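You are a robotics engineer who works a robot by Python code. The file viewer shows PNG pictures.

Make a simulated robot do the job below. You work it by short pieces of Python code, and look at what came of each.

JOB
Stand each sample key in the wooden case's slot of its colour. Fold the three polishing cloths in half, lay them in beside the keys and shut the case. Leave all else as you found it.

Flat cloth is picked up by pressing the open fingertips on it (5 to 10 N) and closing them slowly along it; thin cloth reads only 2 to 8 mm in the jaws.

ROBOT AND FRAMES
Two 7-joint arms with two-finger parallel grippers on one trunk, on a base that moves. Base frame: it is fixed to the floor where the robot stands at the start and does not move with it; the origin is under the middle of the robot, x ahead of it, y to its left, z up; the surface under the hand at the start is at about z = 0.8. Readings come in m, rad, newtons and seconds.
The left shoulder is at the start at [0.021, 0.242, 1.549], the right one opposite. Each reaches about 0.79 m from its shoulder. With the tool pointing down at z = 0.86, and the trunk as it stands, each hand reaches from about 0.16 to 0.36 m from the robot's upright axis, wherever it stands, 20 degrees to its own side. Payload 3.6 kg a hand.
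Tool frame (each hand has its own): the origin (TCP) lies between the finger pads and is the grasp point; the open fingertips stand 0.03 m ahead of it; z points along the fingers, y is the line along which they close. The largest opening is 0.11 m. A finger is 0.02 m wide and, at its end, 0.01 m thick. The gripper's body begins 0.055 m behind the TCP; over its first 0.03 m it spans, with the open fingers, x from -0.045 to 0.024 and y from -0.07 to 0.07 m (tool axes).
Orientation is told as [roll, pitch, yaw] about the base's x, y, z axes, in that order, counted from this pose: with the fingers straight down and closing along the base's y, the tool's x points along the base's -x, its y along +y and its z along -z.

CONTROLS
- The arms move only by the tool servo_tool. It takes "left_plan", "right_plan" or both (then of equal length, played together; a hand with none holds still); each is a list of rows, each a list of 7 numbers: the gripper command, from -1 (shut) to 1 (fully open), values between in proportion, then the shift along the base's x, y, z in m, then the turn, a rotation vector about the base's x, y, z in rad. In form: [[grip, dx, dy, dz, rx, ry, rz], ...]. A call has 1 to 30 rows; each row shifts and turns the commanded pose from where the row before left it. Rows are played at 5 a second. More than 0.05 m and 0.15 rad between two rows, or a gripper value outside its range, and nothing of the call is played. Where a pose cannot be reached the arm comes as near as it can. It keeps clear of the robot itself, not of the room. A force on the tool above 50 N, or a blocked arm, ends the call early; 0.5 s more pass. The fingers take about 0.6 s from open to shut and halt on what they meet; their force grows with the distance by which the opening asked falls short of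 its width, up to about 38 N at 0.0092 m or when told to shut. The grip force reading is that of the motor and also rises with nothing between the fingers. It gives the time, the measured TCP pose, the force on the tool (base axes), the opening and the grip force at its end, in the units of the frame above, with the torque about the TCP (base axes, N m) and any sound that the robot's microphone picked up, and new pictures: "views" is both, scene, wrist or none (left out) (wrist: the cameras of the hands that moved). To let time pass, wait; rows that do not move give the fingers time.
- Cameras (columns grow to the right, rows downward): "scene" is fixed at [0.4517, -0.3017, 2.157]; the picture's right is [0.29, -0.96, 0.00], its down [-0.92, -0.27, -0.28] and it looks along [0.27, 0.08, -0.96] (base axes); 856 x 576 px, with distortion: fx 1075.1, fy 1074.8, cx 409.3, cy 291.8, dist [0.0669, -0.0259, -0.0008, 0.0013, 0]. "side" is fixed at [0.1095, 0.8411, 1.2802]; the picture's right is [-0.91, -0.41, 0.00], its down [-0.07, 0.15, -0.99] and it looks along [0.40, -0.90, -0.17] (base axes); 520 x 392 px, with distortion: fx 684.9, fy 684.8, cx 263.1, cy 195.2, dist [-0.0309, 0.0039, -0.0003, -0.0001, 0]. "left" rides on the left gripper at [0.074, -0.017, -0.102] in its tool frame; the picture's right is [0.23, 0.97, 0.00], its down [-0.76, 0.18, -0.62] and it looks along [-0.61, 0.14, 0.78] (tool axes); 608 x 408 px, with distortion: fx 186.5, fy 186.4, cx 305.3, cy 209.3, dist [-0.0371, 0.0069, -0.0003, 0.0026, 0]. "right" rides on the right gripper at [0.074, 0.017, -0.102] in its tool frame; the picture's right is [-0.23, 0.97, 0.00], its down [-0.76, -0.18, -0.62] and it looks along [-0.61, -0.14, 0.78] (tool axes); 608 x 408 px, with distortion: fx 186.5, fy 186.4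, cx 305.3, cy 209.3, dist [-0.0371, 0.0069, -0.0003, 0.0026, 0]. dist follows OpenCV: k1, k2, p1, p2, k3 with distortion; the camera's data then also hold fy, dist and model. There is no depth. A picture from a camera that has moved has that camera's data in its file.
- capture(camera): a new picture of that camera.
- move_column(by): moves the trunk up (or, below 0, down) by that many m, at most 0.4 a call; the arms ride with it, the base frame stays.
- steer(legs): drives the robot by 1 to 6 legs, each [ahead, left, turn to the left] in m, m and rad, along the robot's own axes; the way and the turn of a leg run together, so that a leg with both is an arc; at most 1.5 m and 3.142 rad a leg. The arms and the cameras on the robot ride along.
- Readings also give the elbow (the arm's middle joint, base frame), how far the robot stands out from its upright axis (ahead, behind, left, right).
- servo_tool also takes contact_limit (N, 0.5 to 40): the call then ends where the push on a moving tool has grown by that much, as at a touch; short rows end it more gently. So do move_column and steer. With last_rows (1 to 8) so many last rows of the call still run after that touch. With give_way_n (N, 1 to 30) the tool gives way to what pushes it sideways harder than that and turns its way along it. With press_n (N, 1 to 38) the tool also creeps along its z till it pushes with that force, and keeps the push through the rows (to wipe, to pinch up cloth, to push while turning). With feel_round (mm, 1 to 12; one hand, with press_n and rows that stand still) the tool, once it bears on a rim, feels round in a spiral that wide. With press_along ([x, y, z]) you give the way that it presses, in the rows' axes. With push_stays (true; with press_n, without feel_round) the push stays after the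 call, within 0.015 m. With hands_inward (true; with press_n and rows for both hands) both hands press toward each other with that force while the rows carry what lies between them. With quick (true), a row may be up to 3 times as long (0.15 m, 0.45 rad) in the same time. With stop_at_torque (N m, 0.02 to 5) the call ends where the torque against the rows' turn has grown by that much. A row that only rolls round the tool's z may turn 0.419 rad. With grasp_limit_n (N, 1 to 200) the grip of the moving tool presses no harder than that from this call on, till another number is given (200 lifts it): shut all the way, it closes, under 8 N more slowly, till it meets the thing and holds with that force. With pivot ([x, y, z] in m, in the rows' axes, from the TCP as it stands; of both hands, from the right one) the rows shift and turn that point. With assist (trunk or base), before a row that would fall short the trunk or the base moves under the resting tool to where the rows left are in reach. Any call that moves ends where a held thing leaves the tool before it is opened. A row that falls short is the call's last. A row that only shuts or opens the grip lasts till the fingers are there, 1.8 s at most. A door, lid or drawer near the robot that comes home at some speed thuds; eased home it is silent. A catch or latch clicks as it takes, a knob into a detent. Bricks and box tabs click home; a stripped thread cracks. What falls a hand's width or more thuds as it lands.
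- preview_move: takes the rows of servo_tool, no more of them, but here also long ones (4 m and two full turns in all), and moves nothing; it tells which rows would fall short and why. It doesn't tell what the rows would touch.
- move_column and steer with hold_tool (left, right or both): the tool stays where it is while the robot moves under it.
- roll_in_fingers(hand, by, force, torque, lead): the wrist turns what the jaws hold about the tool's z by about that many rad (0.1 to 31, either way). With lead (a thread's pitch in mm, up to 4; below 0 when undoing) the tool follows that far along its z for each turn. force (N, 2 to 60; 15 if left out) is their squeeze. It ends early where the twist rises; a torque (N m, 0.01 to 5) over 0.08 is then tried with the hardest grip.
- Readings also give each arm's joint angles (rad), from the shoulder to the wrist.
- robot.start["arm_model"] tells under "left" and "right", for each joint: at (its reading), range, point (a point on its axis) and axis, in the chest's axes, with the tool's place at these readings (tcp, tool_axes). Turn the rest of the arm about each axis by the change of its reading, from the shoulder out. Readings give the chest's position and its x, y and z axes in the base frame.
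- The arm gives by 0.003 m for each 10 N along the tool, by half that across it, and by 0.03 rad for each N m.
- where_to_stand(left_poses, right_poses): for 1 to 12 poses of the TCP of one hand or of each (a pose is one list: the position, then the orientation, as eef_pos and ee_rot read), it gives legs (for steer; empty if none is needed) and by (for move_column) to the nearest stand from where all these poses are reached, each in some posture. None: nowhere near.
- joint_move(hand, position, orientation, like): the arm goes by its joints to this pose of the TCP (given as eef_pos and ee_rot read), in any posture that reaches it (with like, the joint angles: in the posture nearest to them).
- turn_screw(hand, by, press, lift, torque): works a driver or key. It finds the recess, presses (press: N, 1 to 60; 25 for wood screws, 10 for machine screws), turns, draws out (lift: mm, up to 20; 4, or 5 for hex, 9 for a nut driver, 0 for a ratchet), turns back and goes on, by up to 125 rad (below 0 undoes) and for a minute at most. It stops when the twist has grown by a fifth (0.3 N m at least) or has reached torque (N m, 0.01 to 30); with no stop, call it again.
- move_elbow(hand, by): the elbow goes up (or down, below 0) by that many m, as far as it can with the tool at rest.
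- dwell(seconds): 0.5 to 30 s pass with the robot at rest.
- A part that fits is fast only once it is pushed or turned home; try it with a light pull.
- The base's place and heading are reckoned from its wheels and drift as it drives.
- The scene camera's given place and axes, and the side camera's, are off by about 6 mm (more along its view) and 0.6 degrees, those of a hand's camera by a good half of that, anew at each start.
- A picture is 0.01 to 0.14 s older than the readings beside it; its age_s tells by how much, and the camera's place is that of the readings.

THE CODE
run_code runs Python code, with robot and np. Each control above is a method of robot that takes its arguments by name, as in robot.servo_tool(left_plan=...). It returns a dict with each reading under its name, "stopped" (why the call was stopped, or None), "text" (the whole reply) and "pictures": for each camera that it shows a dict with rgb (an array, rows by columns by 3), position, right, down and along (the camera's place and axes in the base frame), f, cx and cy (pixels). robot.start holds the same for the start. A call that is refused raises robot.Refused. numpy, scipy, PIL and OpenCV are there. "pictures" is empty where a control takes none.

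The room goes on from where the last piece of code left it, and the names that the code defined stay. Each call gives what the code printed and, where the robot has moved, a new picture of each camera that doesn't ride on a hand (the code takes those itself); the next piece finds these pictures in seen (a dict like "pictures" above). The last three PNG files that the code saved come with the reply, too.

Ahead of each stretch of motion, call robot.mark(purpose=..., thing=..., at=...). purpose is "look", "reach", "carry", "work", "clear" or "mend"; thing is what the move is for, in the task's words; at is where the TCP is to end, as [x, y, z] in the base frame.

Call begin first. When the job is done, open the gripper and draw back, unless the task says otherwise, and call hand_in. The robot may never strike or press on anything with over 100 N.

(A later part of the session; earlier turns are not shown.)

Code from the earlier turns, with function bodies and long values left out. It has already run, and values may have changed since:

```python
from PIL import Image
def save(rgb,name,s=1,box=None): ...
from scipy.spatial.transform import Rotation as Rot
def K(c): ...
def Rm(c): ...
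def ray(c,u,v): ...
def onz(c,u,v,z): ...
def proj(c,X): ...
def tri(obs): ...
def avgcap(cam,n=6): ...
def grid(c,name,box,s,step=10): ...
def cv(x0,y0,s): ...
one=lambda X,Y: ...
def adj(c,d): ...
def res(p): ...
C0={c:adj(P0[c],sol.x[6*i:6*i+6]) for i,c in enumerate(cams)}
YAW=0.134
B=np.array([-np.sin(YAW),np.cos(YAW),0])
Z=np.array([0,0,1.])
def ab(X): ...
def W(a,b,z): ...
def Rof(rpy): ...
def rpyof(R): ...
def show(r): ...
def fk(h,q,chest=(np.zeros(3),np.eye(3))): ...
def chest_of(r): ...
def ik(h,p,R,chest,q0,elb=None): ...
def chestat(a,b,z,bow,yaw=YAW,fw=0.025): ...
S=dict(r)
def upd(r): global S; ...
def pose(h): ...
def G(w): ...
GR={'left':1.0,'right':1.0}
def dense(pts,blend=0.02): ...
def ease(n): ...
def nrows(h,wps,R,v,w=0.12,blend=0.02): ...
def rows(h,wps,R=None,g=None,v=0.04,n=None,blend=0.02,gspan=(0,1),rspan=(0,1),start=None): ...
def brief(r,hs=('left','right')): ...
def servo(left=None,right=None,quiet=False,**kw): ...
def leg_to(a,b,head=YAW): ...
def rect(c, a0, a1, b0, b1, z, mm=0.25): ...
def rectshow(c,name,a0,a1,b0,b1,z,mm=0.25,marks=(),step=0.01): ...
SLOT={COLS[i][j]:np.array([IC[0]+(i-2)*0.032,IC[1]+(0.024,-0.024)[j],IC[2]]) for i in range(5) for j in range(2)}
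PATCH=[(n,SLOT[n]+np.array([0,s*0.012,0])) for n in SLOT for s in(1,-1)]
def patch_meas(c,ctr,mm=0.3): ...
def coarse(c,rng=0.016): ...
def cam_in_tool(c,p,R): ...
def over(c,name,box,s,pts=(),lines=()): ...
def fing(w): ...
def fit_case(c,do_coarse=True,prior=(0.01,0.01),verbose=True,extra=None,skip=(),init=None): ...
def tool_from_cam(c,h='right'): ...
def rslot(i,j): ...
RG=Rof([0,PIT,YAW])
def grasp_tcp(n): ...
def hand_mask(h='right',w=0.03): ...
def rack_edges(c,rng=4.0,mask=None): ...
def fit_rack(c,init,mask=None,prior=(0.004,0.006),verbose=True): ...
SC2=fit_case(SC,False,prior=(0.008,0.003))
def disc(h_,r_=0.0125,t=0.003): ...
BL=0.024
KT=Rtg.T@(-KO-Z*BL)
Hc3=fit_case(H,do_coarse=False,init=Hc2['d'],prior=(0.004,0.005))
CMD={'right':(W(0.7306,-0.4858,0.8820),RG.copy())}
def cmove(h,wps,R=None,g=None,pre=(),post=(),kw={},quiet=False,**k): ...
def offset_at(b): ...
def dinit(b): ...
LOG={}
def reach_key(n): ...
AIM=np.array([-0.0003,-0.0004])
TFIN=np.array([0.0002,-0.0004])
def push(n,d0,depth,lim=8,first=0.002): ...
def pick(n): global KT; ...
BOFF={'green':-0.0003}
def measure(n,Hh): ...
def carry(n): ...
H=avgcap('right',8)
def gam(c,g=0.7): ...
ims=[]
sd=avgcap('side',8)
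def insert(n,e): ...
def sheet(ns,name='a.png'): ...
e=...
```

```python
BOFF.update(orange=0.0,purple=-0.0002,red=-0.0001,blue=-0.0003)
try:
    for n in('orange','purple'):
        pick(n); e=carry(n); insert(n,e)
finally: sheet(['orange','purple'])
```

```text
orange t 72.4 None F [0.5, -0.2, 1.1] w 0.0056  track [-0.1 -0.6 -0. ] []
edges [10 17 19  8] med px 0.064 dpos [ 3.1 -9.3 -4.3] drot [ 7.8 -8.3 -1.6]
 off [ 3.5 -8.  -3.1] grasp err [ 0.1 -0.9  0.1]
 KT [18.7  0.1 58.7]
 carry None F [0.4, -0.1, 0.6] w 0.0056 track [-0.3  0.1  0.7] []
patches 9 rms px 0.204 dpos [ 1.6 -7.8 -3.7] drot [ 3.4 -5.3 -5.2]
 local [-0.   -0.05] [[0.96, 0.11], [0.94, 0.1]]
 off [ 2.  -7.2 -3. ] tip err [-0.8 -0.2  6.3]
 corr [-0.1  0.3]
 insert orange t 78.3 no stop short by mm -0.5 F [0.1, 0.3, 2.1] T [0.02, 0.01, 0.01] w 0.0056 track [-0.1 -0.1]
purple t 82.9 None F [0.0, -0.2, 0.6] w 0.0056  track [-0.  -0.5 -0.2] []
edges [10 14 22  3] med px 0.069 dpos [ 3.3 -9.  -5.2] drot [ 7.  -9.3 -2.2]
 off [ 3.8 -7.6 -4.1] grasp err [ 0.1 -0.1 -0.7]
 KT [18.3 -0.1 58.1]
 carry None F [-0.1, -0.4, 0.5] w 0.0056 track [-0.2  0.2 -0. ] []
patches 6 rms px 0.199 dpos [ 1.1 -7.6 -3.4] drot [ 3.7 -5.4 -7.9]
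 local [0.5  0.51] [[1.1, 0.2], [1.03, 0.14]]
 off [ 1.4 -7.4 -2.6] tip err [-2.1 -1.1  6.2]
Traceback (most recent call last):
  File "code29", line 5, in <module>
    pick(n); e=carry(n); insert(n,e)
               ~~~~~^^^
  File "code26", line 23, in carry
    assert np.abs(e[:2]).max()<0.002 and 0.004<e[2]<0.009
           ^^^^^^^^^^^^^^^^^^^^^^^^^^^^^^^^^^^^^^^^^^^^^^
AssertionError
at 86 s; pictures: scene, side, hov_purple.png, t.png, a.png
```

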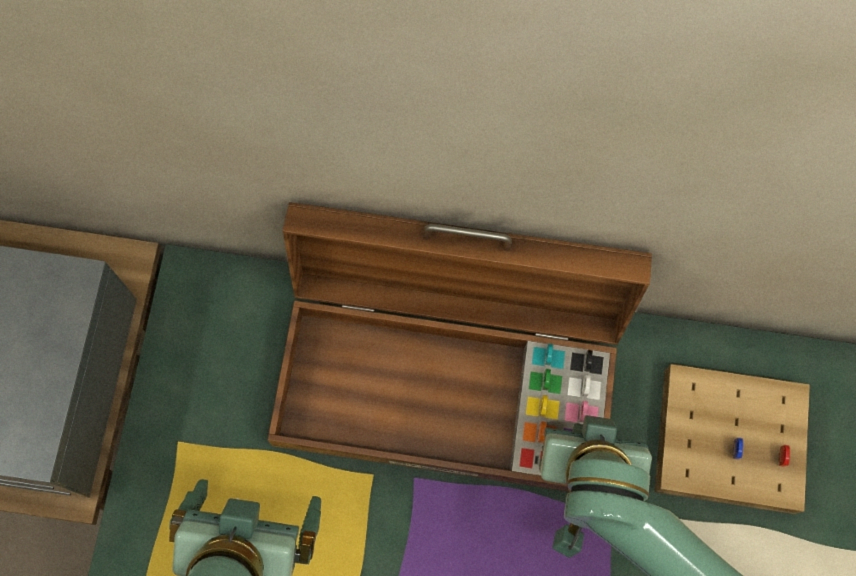

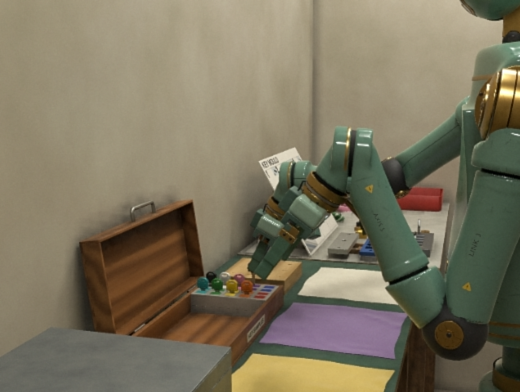

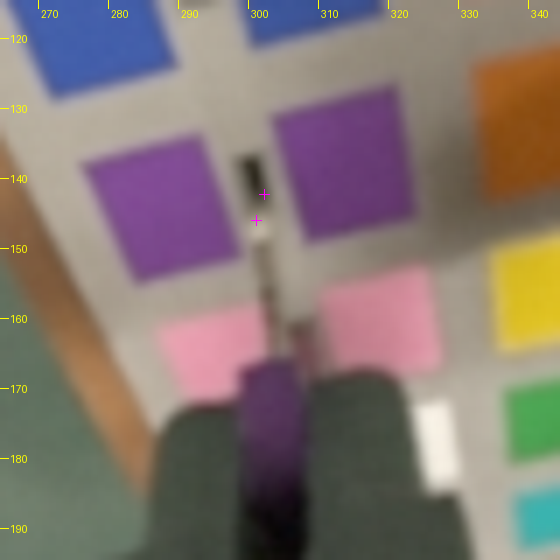

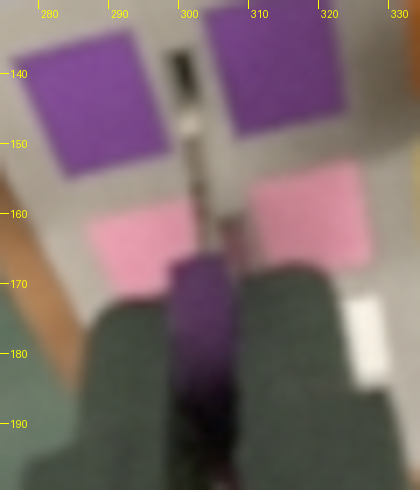

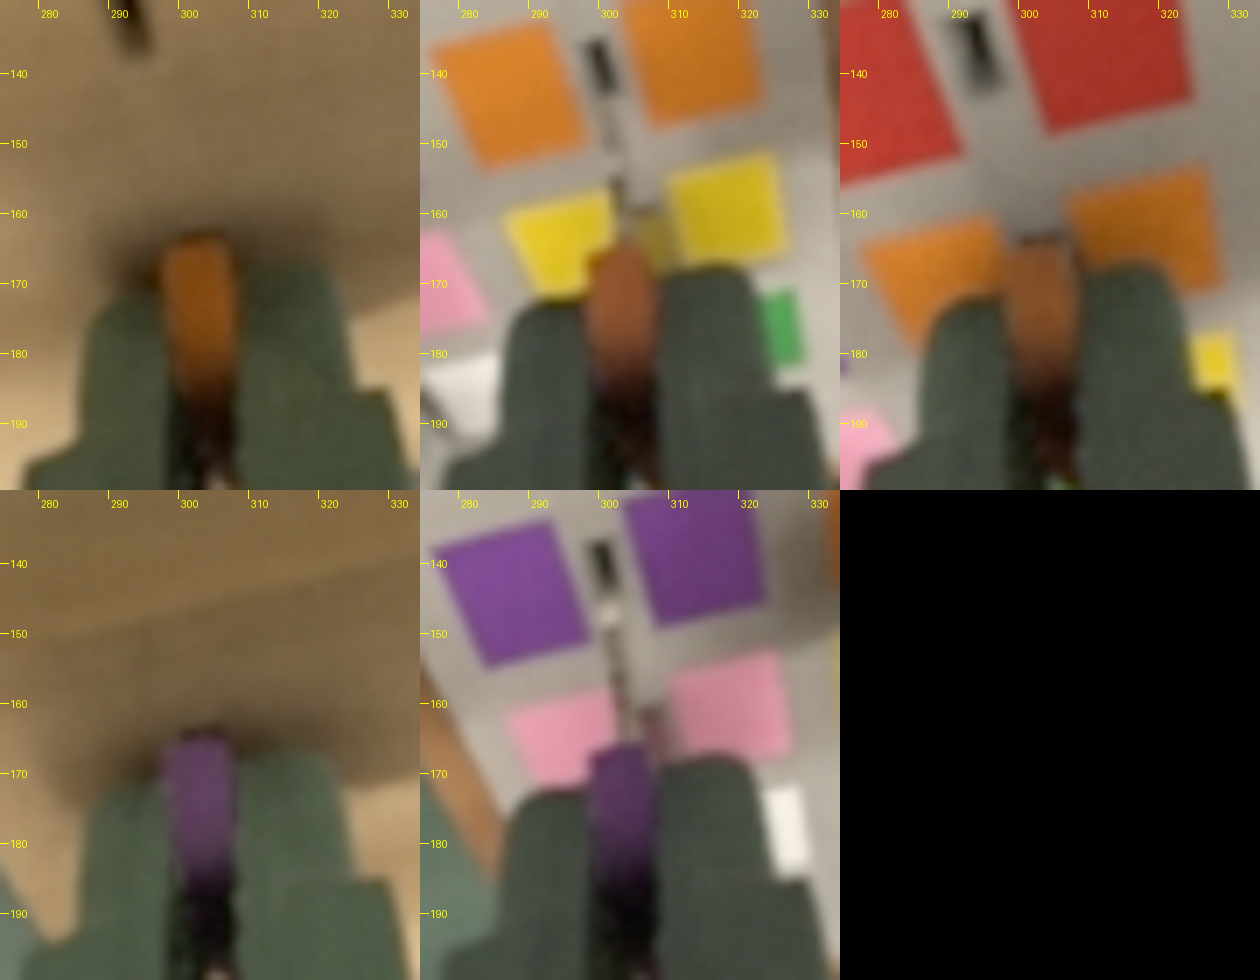

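```python
def measure(n,Hh):
    s=W(*SLOT[n])
    Hc_=fit_case(Hh,do_coarse=False,init=dinit(SLOT[n][1]),prior=(0.002,0.003))
    p_,R_=tool_from_cam(Hc_); tip=p_+R_@KT; e=ab(tip-s)
    print(' off',np.round(ab(p_-pose('right')[0])*1000,1),'tip err',np.round(e*1000,1),'slot px',proj(Hc_,s),'tip px',proj(Hc_,tip))
    LOG[n].update(hov=Hc_,e=e)
    Hb=gam(Hc_)
    over(Hb,f'hov_{n}.png',(265,115,345,195),9,pts=[s,tip])
    return e
def carry(n):
    s=W(*SLOT[n]); Rn=Rot.from_rotvec(dinit(SLOT[n][1])[3:]).as_matrix()@RG
    hov=s+Z*0.006-Rn@KT-offset_at(SLOT[n][1])+W(0.0005,-0.0003,0)
    p=CMD['right'][0]; top=p+Z*0.076
    robot.mark(purpose="carry",thing=n+" sample key",at=list(map(float,hov-Z*0.03)))
    r=cmove('right',[top,np.r_[hov[:2],top[2]],hov],v=0.03,blend=[0.022,0.014],quiet=True)
    print(' carry',r['stopped'],'F',r['right_contact_force'],'w',r['right_gripper_width'],'track',np.round(ab(pose('right')[0]-CMD['right'][0])*1000,1),[(k,r[k]) for k in r if k not in robot.start and 'joints allow' not in k])
    assert r['stopped'] is None and 0.004<r['right_gripper_width']<0.0075, 'lost?'
    return measure(n,avgcap('right',4))
try:
    insert('purple',np.array([-0.0015,-0.00055,0.0062]))
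    pick('red'); e=carry('red')
finally: sheet(['purple','red'])
```

```text
corr [0.8 0.8]
 insert purple t 88.2 no stop short by mm 0.3 F [-0.3, -1.1, 2.7] T [-0.06, 0.04, 0.0] w 0.0056 track [ 0.2 -0.5]
red t 92.5 None F [0.0, -0.4, 0.7] w 0.0056  track [-0.1 -0.7  0.7] []
edges [14 22 22  8] med px 0.046 dpos [ 3.3 -9.1 -5. ] drot [ 7.1 -9.  -2. ]
 off [ 3.8 -7.9 -4.1] grasp err [ 0.  -0.6  0.2]
 KT [18.5  0.3 58.9]
 carry None F [0.2, -0.1, 0.4] w 0.0056 track [ 0.1 -1.   0.4] []
patches 5 rms px 0.33 dpos [ 1.7 -8.4 -3.9] drot [ 4.9 -5.4 -2.6]
 off [ 1.9 -7.4 -3.3] tip err [ 0.1 -1.5  5.8] slot px [302.11889293 140.18909168] tip px [301.14987645 145.49136556]
at 96 s; pictures: scene, side, hov_red.png, t.png, a.png
```

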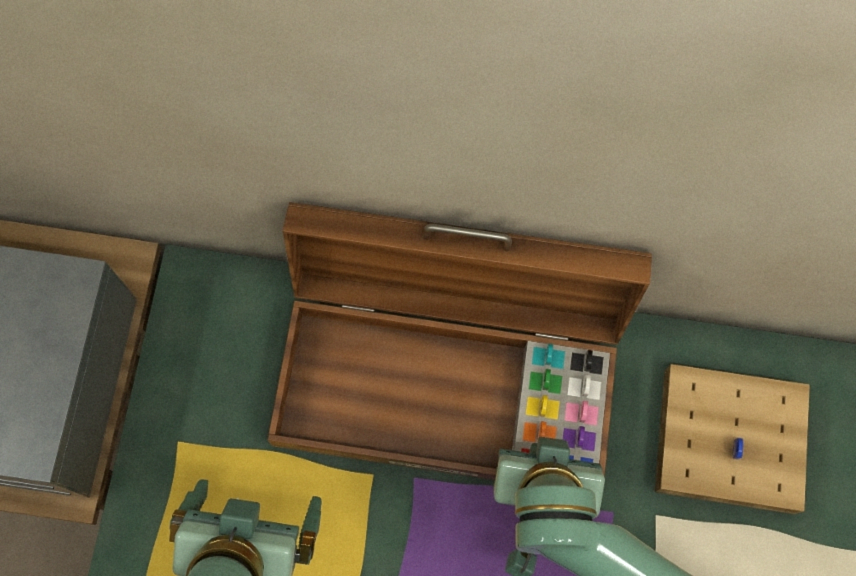

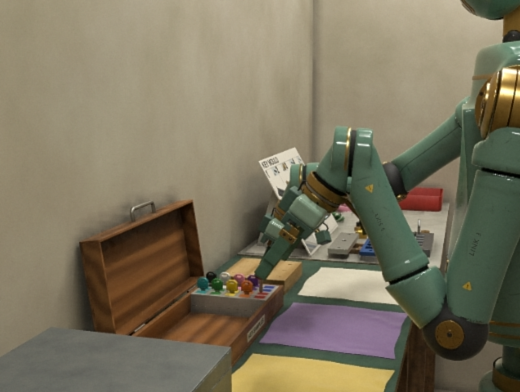

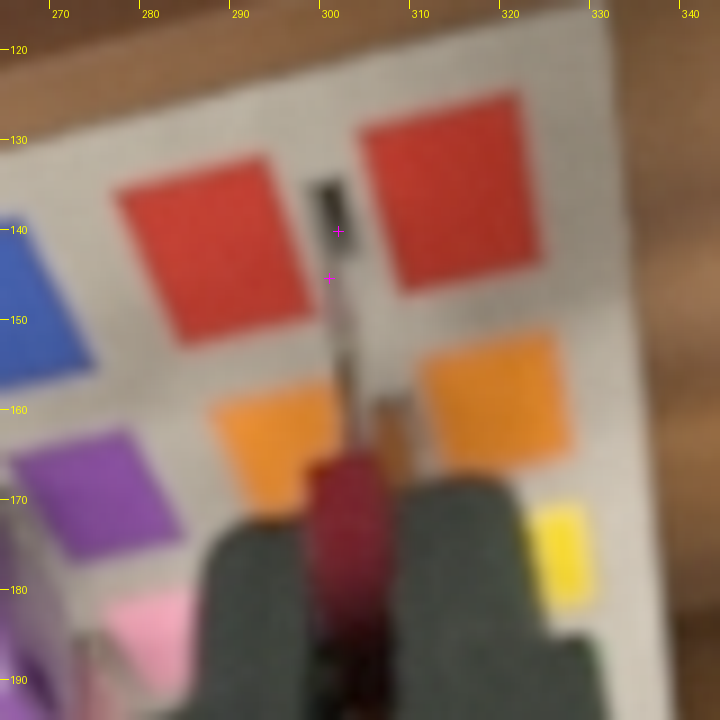

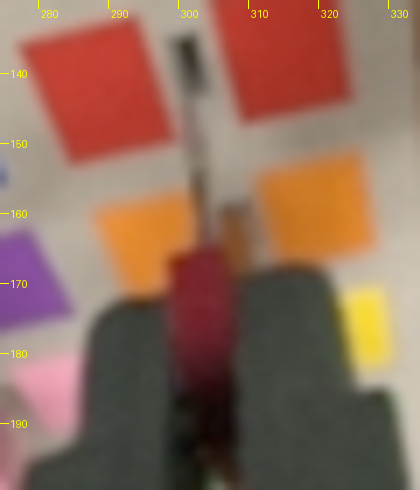

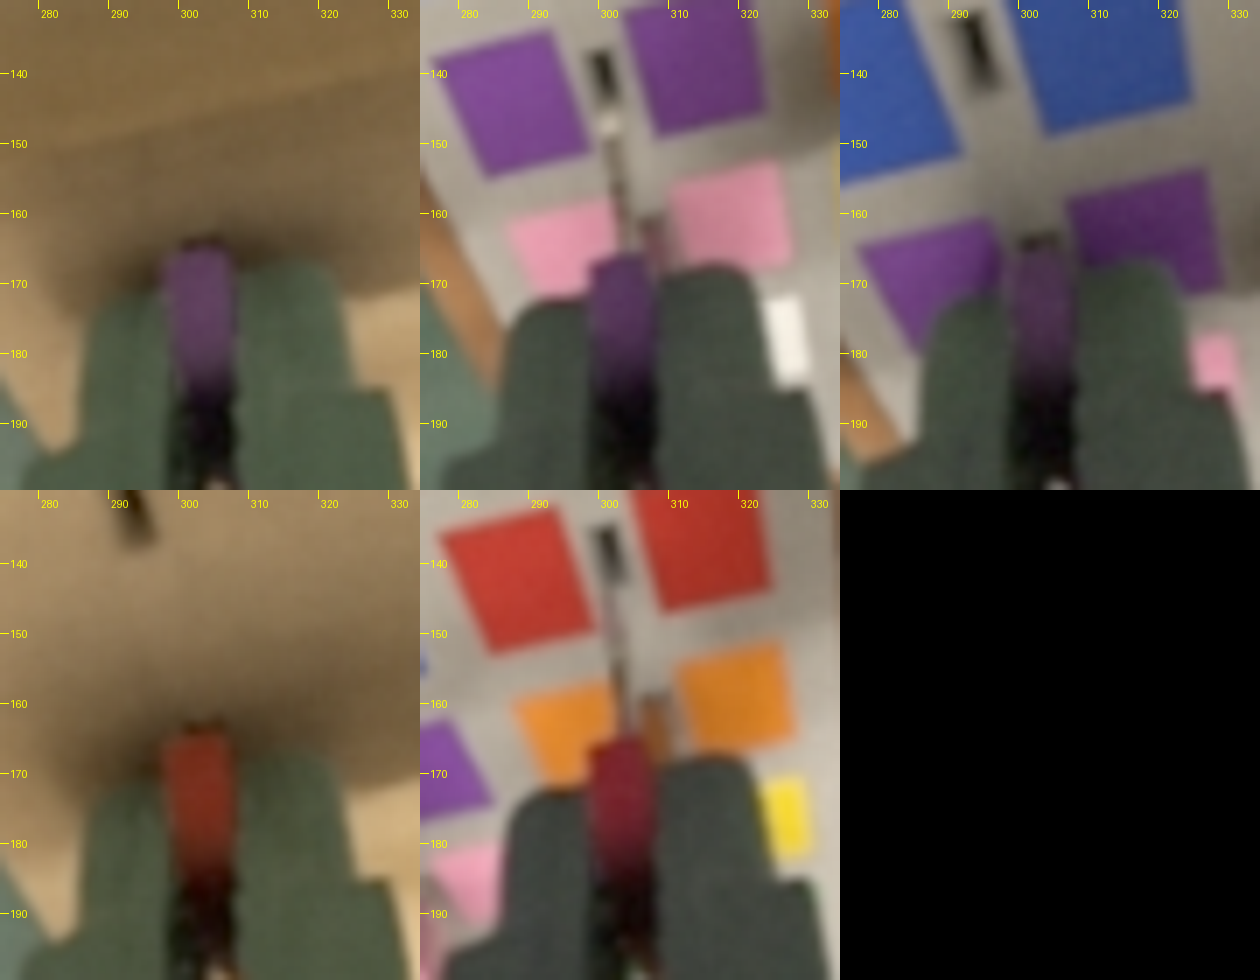

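```python
try:
    insert('red',e)
    pick('blue'); e=carry('blue')
finally: sheet(['red','blue'])
```

```text
corr [-0.5  0.4]
 insert red t 98.0 no stop short by mm -0.5 F [0.2, -0.1, 1.5] T [0.02, -0.01, 0.03] w 0.0056 track [-0.1 -1. ]
blue t 102.2 None F [-0.5, 0.6, 0.4] w 0.0056  track [-0.3 -0.9  0.2] []
edges [ 6 22 22 22] med px 0.039 dpos [ 3.1 -9.4 -4.5] drot [ 8.6 -7.5 -1. ]
 off [ 3.6 -7.9 -3.8] grasp err [-0.2 -0.9 -0.2]
 KT [18.   0.8 58.7]
 carry None F [0.1, -0.3, 0.8] w 0.0056 track [-1.3 -0.2  0.3] []
patches 4 rms px 0.181 dpos [ 0.6 -8.9 -3.8] drot [ 6.1 -7.9 -1.6]
 off [ 1.  -7.8 -3.1] tip err [-2.4 -0.9  6. ] slot px [302.21257607 142.76761026] tip px [301.28048494 146.11209572]
at 105 s; pictures: scene, side, hov_blue.png, t.png, a.png
```

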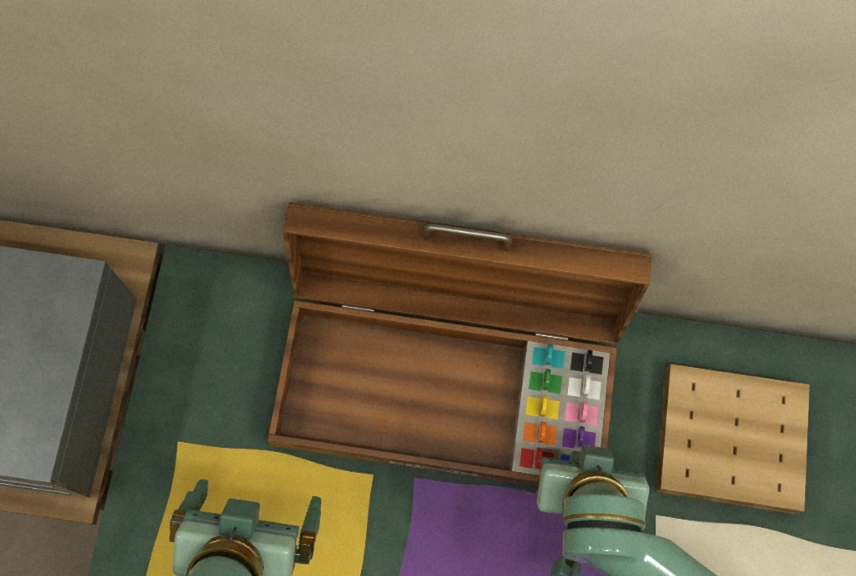

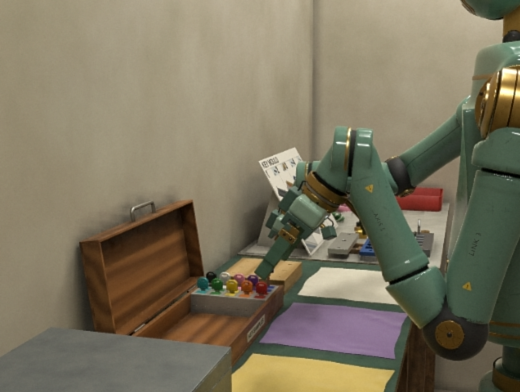

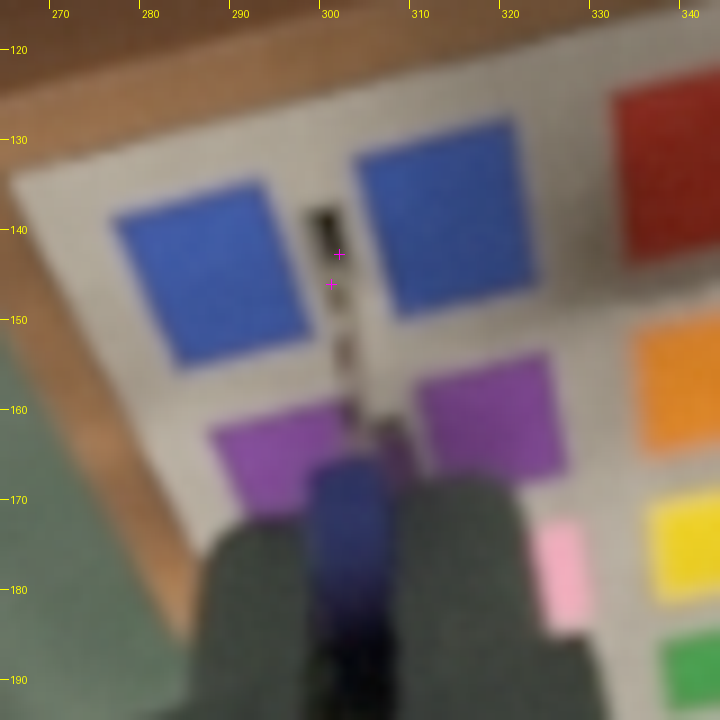

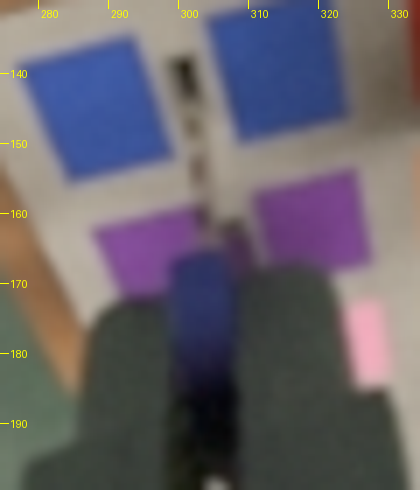

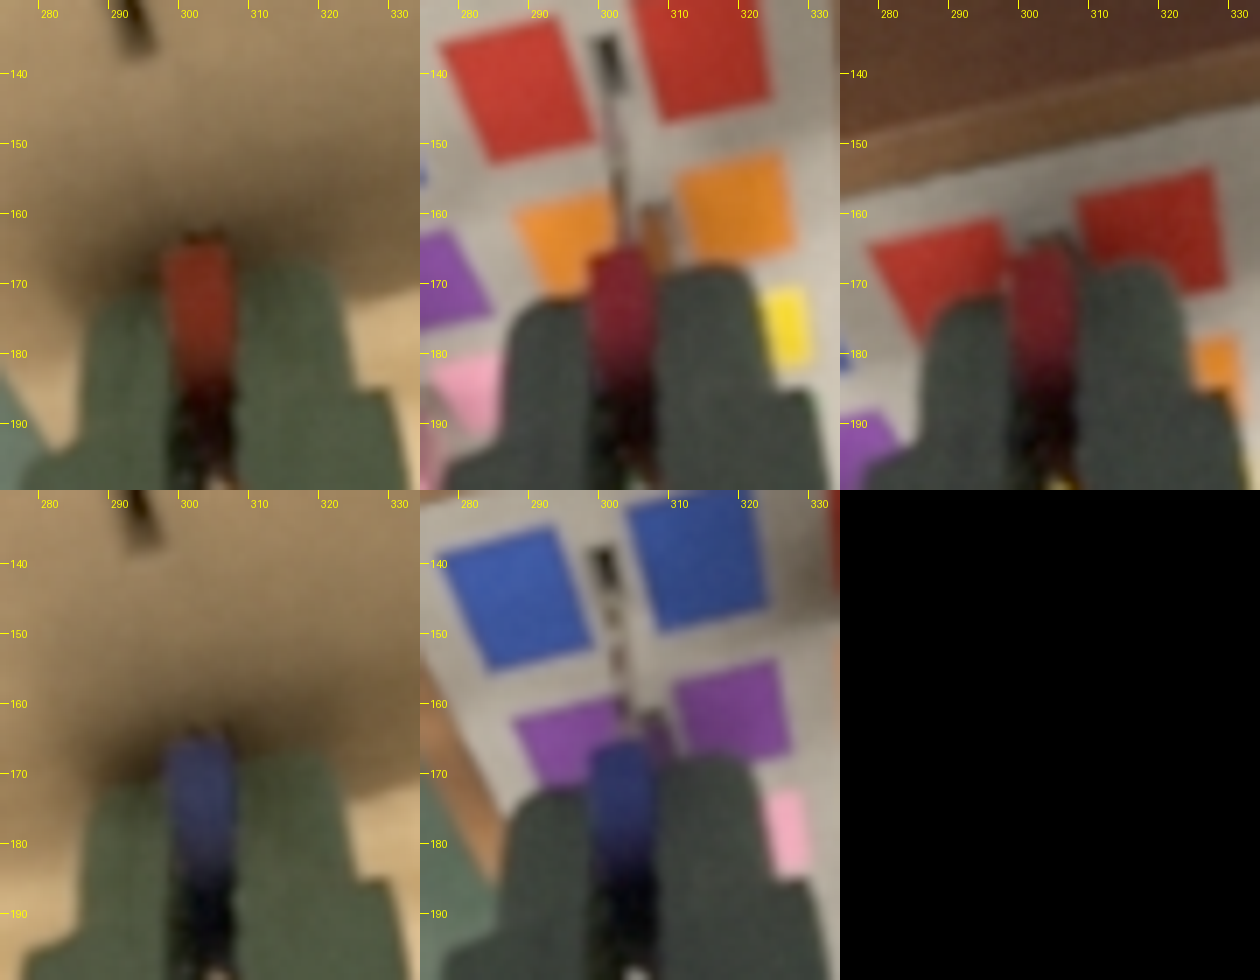

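```python
try:
    insert('blue',np.array([-0.0027,-0.0005,0.006]))
finally: sheet(['blue'])
print(S['text'])
PB_={c:avgcap(c,4) for c in('left','right','scene','side')}
save(PB_['right']['rgb'],'r.png',2)
```

```text
corr [0.9 0.3]
 insert blue t 106.8 no stop short by mm -0.4 F [-0.4, -0.1, 1.8] T [0.0, 0.04, 0.01] w 0.0056 track [-1.  -0.7]
t: 106.8
left_eef_pos: [0.511, -0.1173, 1.0198]
left_ee_rot: [0.003, -0.6, 0.136]
left_contact_force: [0.5, -0.7, -0.4]
left_wrist_torque: [0.08, 0.05, 0.05]
left_gripper_width: 0.1099
left_gripper_force: 0.0
left_joint angles: [0.257, 0.066, -0.169, 2.492, 1.218, -2.796, 1.407]
left_elbow: [0.2401, -0.1079, 0.9398]
right_eef_pos: [0.6678, -0.4489, 0.8816]
right_ee_rot: [-0.003, -0.452, 0.138]
right_contact_force: [-0.4, -0.1, 1.8]
right_wrist_torque: [0.0, 0.04, 0.01]
right_gripper_width: 0.0056
right_gripper_force: 38.0
right_joint angles: [0.885, 0.538, -1.159, 1.758, 1.038, -1.702, 1.595]
right_elbow: [0.458, -0.7201, 1.052]
right joints allow a turn about the tool's z of: [2.094, -5.061]
trunk travel left (down, up): [-0.358, 0.405]
robot x, y, heading: [0.1444, -0.3828, 0.139]
stands out: [0.53, 0.29, 0.32, 0.45]
chest position: [0.1805, -0.3767, 1.245]
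chest axes: [[0.9851, 0.1394, -0.1005], [-0.1401, 0.9901, 0.0], [0.0995, 0.0141, 0.9949]]
at 107 s; pictures: scene, side, t.png, a.png, r.png
```

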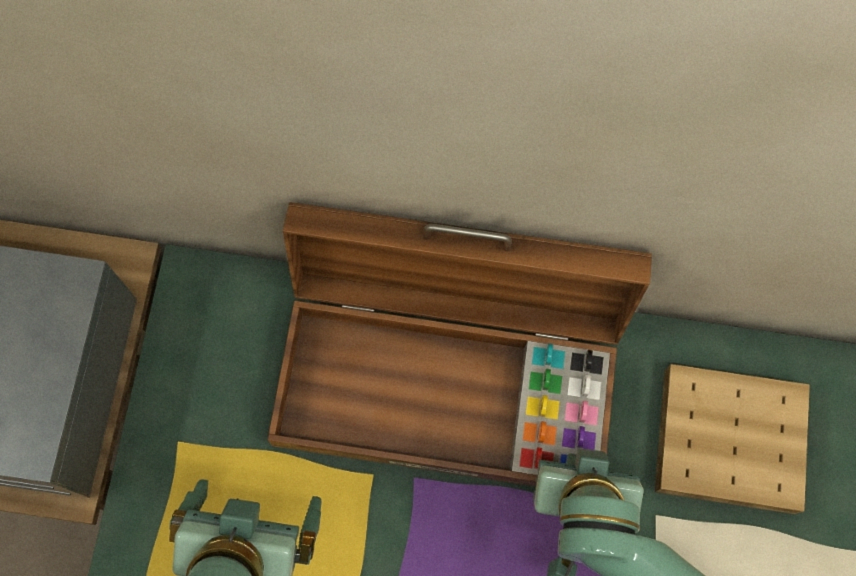

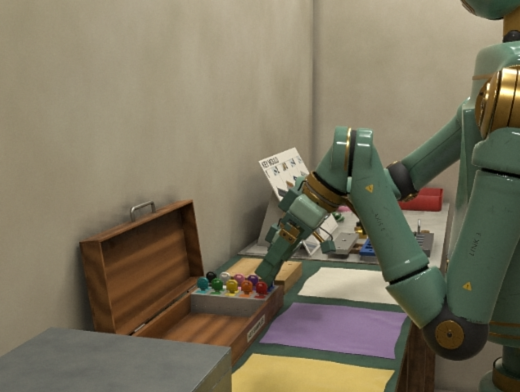

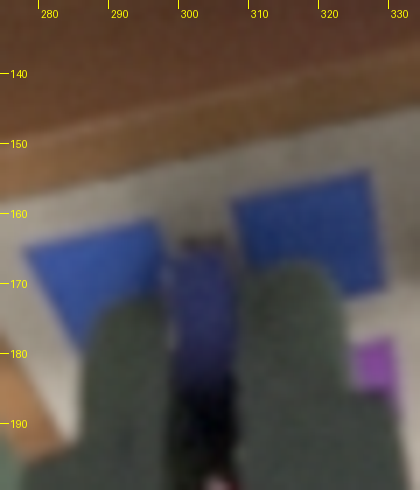

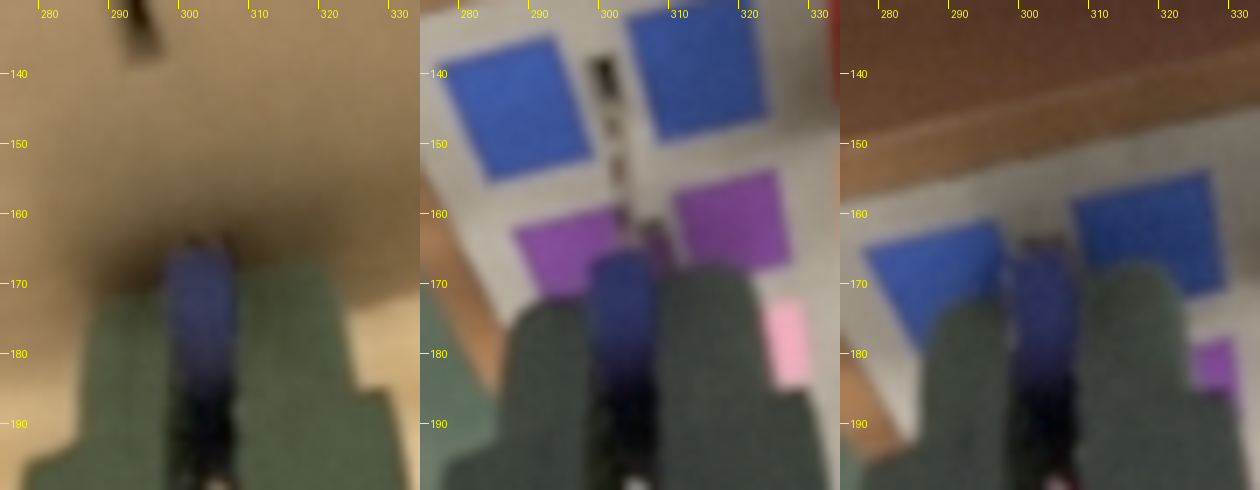

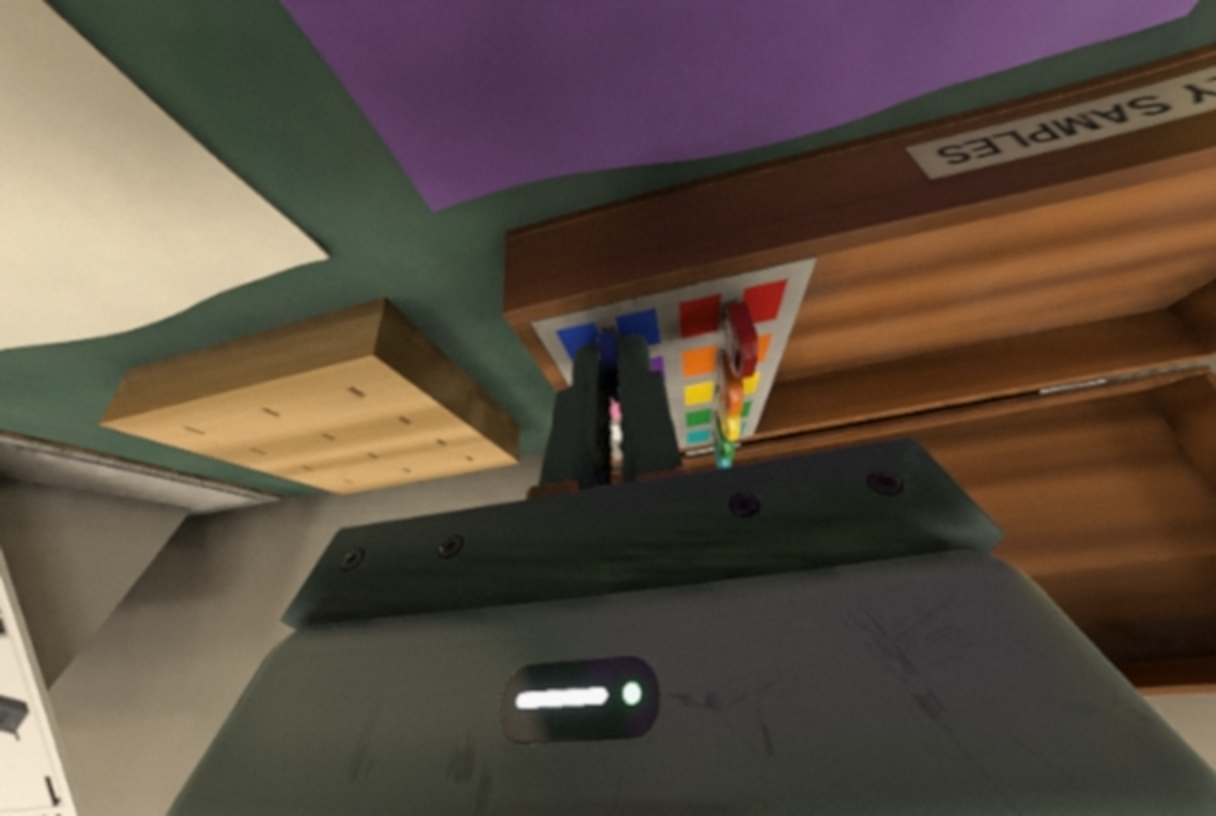

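```python
rectshow(C0['right'],'a.png',0.27,0.66,-0.98,0.08,0.7995,0.75,step=0.05)
rectshow(SC2,'b.png',0.40,0.85,-0.95,0.15,0.7995,0.75,step=0.05)
print('box',ab(onz(SC2,55,485,0.95)),ab(onz(SC2,105,262,0.95)),'side table',ab(onz(SC2,97,523,0.8)),ab(onz(SC2,160,244,0.8)))
for x,z in((0.074,-0.102),(0.09,-0.102),(0.10,-0.12),(0.11,-0.12)):
    print(x,z,proj(C0['side'],np.array([0.4171-x,-0.372,0.993-z])))
# torso front in side view
for uv in((464,110),(466,180),(480,250),(490,330)):
    o,d=ray(C0['side'],*uv); t=(-0.40-o@B)/(d@B); print(uv,np.round(ab(o+t*d),3))
over(dict(C0['side'],rgb=PB_['side']['rgb']),'c.png',(170,130,520,392),4,pts=[pose('right')[0]+pose('right')[1]@np.array(v) for v in([0.074,0.017,-0.102],[0.1,0.017,-0.12],[0,0,0],[0,0,-0.19])])
```

```text
box [0.49010683 0.03761797 0.95      ] [0.74989827 0.04373987 0.95      ] side table [0.46287324 0.02565413 0.8       ] [0.82796907 0.02864454 0.8       ]
0.074 -0.102 [422.65376673 187.66109989]
0.09 -0.102 [431.72519087 188.25431007]
0.1 -0.12 [437.89487076 178.51953294]
0.11 -0.12 [443.66303929 178.86401385]
(464, 110) [ 0.226 -0.4    1.234]
(466, 180) [ 0.217 -0.4    1.114]
(480, 250) [ 0.187 -0.4    0.992]
(490, 330) [ 0.162 -0.4    0.848]
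at 107 s; pictures: a.png, b.png, c.png
```

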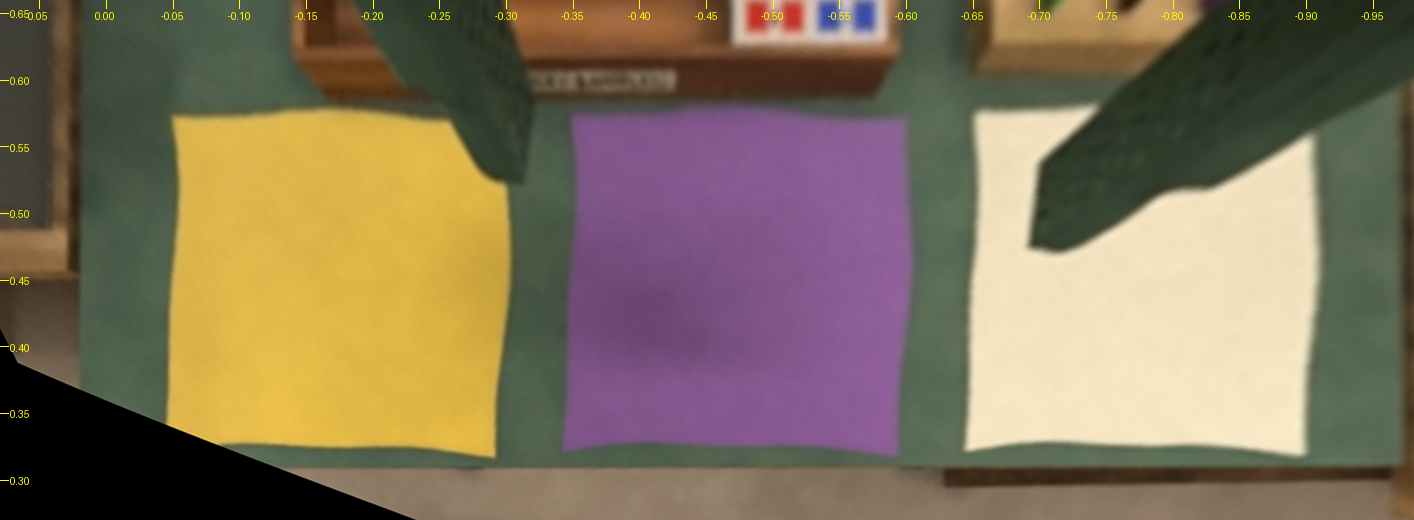

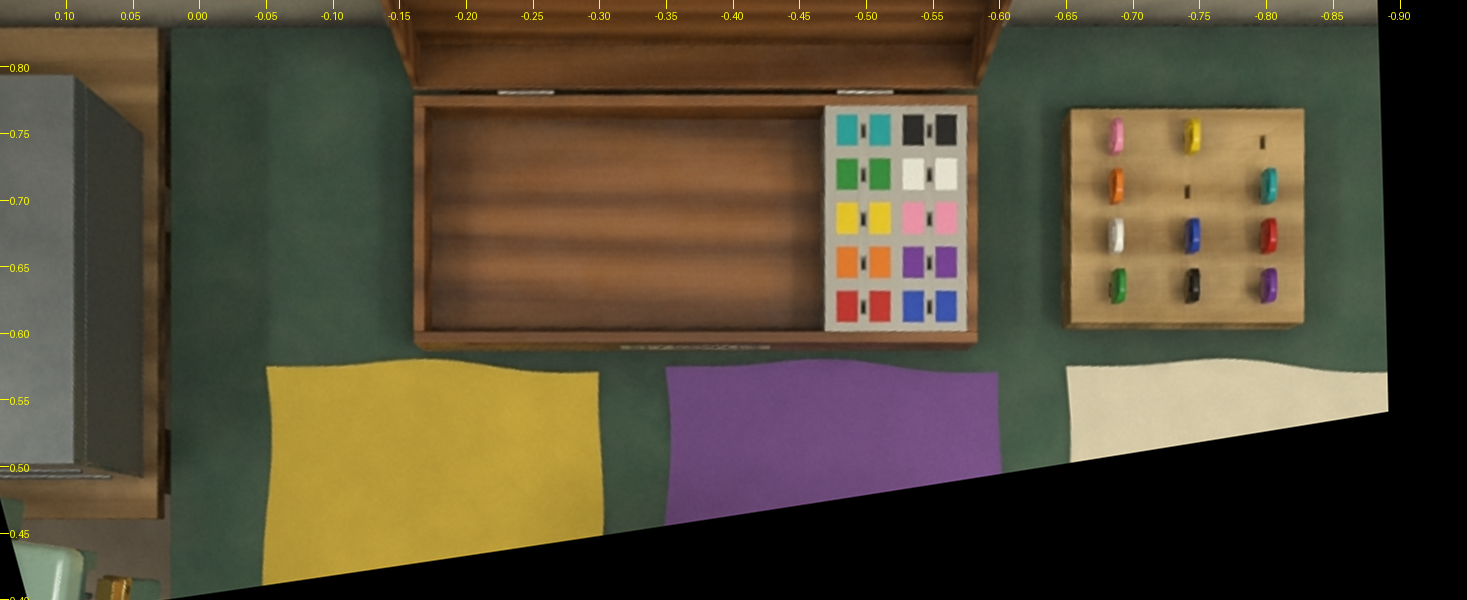

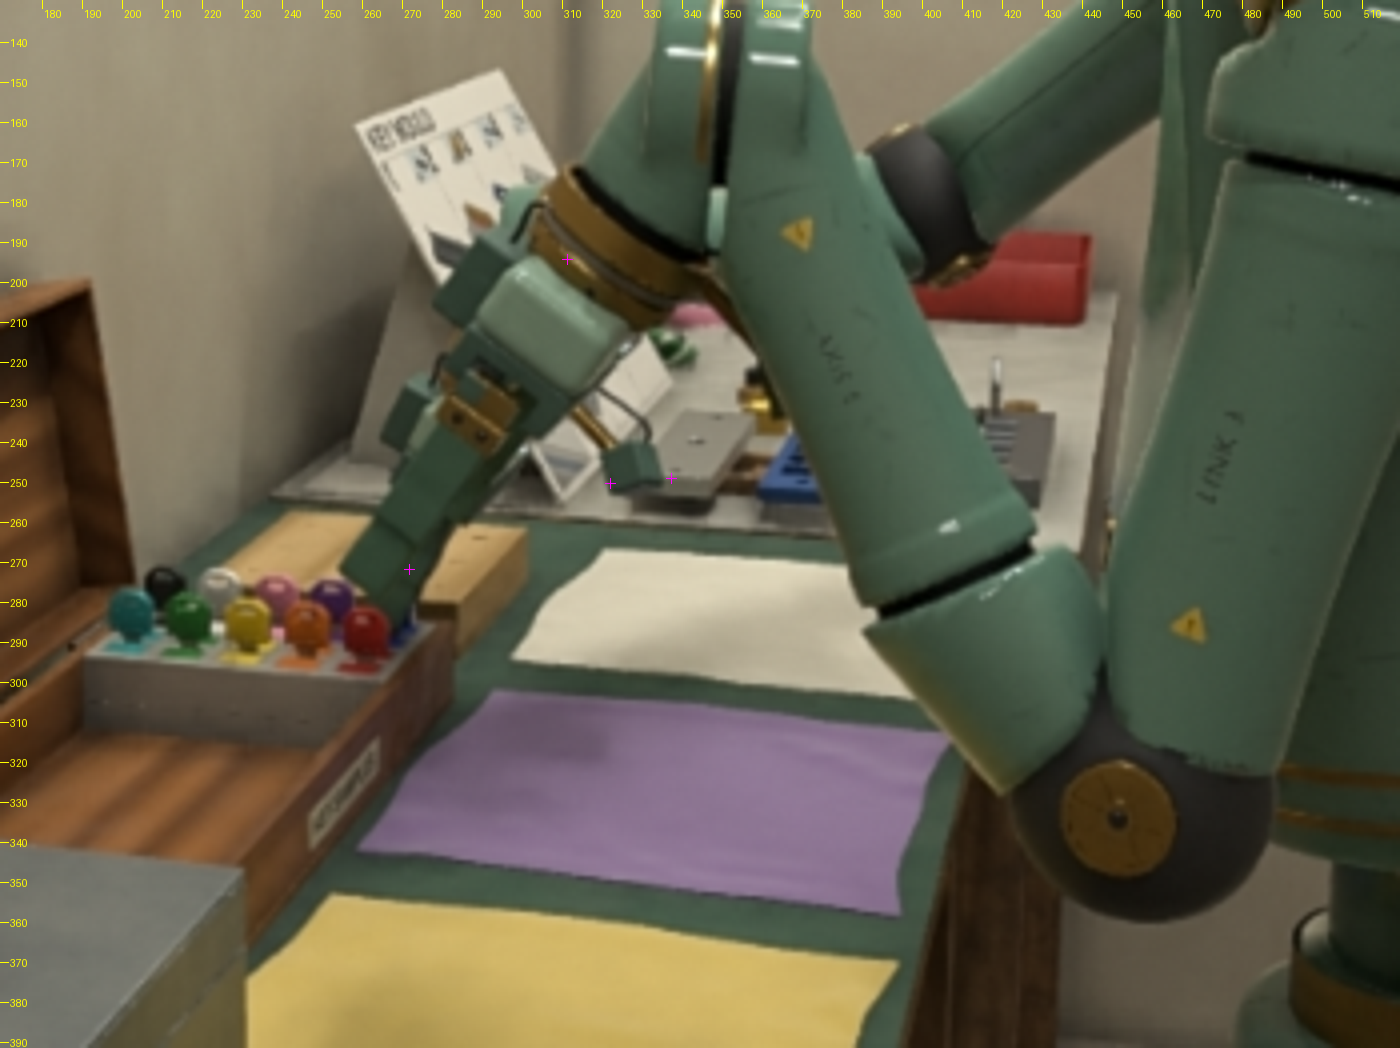

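```python
def Rh(h,lean=0.0,yaw=np.pi/2):
    y=-yaw if h=='left' else yaw
    return Rot.from_rotvec(B*-lean).as_matrix()@Rof([0,0,YAW+y])
def tipTCP(tip,R): return np.array(tip)-0.03*R[:,2]
def longrows(h,poses,start=None):
    p,R=pose(h) if start is None else start; out=[]
    for q,Rq in poses:
        out.append([0.0,*map(float,q-p),*map(float,Rot.from_matrix(Rq@R.T).as_rotvec())]); p,R=q,Rq
    return out
def base_ab(): x,y,th=S['robot x, y, heading']; return ab([x,y,0])[:2]
print(base_ab())
for a0,db in((0.09,0.07),(0.04,0.07),(0.04,0.0),(0.04,-0.08),(0.0,0.07),(0.0,-0.08)):
  for lean in (0.0,0.5):
    ba=base_ab(); pl={}
    for h,sg in(('left',1),('right',-1)):
        b=ba[1]+db+sg*0.088; da=ba[0]-a0
        ps=[(W(0.54,b,0.90),0),(W(0.54+da,b,0.802),0),(W(0.45+da,b,0.87),lean/2),(W(0.375+da,b,0.81),lean)]
        pl[h]=longrows(h,[(tipTCP(t,Rh(h,l)),Rh(h,l)) for t,l in ps])
    print(a0,db,lean,robot.preview_move(left_plan=pl['left'],right_plan=pl['right'])['text'][:700])
```

```text
[ 0.09196369 -0.39866011]
0.09 0.07 0.0 every row is in reach
0.09 0.07 0.5 right hand would fall short: row 4 (row 4: the arm would meet the robot's body; short by 0.039 m and 0.105 rad; the last pose is in reach with the trunk moved by 0.05 m; with assist the robot looks for a place from which the rows are in reach)
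0.04 0.07 0.0 every row is in reach
0.04 0.07 0.5 every row is in reach
0.04 0.0 0.0 every row is in reach
0.04 0.0 0.5 every row is in reach
0.04 -0.08 0.0 every row is in reach
0.04 -0.08 0.5 every row is in reach
0.0 0.07 0.0 every row is in reach
0.0 0.07 0.5 every row is in reach
0.0 -0.08 0.0 every row is in reach
0.0 -0.08 0.5 every row is in reach
at 107 s; pictures: scene, side
```

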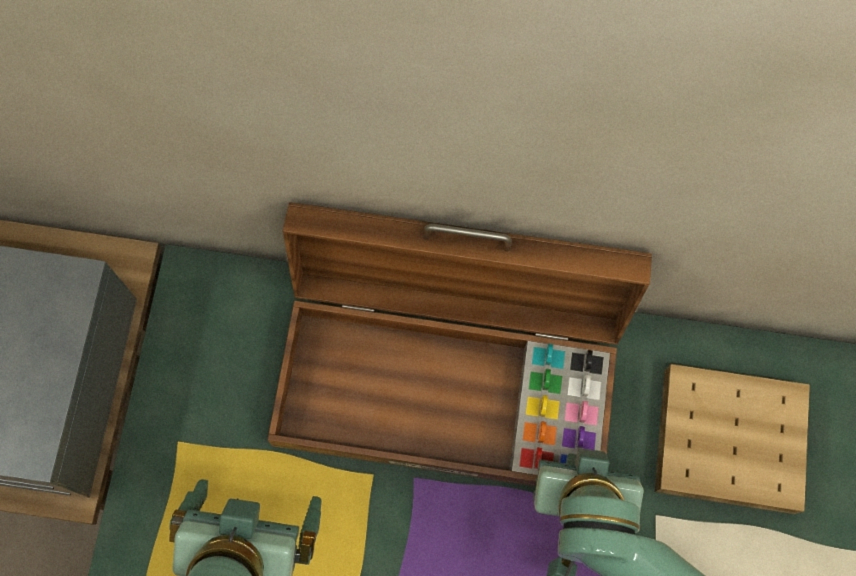

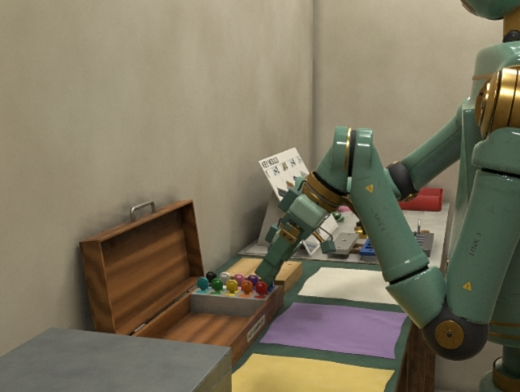

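```python
CMD['left']=pose('left')
def plan2(wl,Rl,wr,Rr,g=(None,None),v=0.04,n=None,blend=0.02,rspan=((0,1),(0,1)),gspan=((0,1),(0,1)),w=0.13):
    hs=(('left',wl,Rl,g[0],rspan[0],gspan[0]),('right',wr,Rr,g[1],rspan[1],gspan[1]))
    if n is None:
        n=1
        for h,wp,R,_,rs,_ in hs:
            p,Rc=CMD[h]; D=dense([p]+list(wp),blend); Ln=np.linalg.norm(np.diff(D,axis=0),axis=1).sum()
            an=0 if R is None else np.linalg.norm(Rot.from_matrix(R@Rc.T).as_rotvec())/(rs[1]-rs[0])
            while np.diff(ease(n)).max()*Ln>v or np.diff(ease(n)).max()*an>w: n+=1
    return [rows(h,wp,R,gg,n=n,start=CMD[h],blend=blend,rspan=rs,gspan=gs) for h,wp,R,gg,rs,gs in hs]
def run2(pl,pr,check=True,**kw):
    if check:
        pv=robot.preview_move(left_plan=pl,right_plan=pr)['text']
        assert 'every row is in reach' in pv,pv
    r=servo(pl,pr,**kw)
    for h,p_ in(('left',pl),('right',pr)):
        p,R=CMD[h]
        for row in p_: p=p+np.array(row[1:4]); R=Rot.from_rotvec(row[4:]).as_matrix()@R
        CMD[h]=(p,R)
        if r['stopped'] or 'press_n' in kw or np.linalg.norm(p-pose(h)[0])>0.005: CMD[h]=(pose(h)[0],R)
    print(' elbows',np.round(ab(r['left_elbow']),3),np.round(ab(r['right_elbow']),3))
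    return r
def drive(a,b,**kw):
    r=upd(robot.steer(legs=[leg_to(a,b)],**kw)); brief(r); print('base',base_ab(),r['robot x, y, heading'])
    for h in('left','right'): CMD[h]=pose(h)
    return r
ba=base_ab(); sh=W(ba[0]-0.04,ba[1]+0.245,0)
WO=0.04
tl=W(0.54,-0.088+0.005,0.935)+sh; tr=W(0.54,-0.262+0.007,0.935)+sh
p=CMD['right'][0]
GR['right']=G(0.028)
pl,pr=plan2([tl],Rh('left'),[p+W(-0.008,0,0.056),tr],Rh('right'),g=(G(WO),G(WO)),rspan=((0,1),(0.2,1)),gspan=((0,1),(0.3,1)),blend=0.014)
pl=[[1.0,0,0,0,0,0,0]]+pl; pr=[[G(0.028),0,0,0,0,0,0]]+pr
print(len(pl))
robot.mark(purpose="reach",thing="yellow polishing cloth",at=list(map(float,W(0.54,-0.255,0.832))))
r=run2(pl,pr)
PK={c:avgcap(c,3) for c in('scene','side','right','left')}
if r['stopped'] is None: drive(0.04,-0.245)
PY={c:avgcap(c,3) for c in('right','left')}
save(PY['left']['rgb'],'l.png',1.6);save(PY['right']['rgb'],'r.png',1.6)
```

```text
19
t=111.8 stopped=None
 left: ab=[0.5914, -0.2373, 0.9353] rot=[0.0, -0.002, -1.436] F=[0.0, 0.0, 0.1] w=0.0388 gf=0.0
 right: ab=[0.5914, -0.4097, 0.9345] rot=[0.003, -0.003, 1.707] F=[0.1, 0.1, 0.7] w=0.0406 gf=0.0
  left joints allow a turn about the tool's z of: [3.142, -2.967]
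  right joints allow a turn about the tool's z of: [2.793, -3.142]
 elbows [ 0.374 -0.063  1.048] [ 0.434 -0.653  1.111]
t=114.0 stopped=None
 left: ab=[0.5409, -0.0885, 0.9355] rot=[0.0, -0.002, -1.442] F=[0.0, 0.1, 0.0] w=0.0388 gf=0.2
 right: ab=[0.5402, -0.261, 0.9344] rot=[0.003, -0.003, 1.702] F=[0.0, 0.0, 0.5] w=0.0406 gf=0.1
base [ 0.04034515 -0.24488538] [0.0727, -0.2373, 0.136]
at 114 s; pictures: scene, side, l.png, r.png
```

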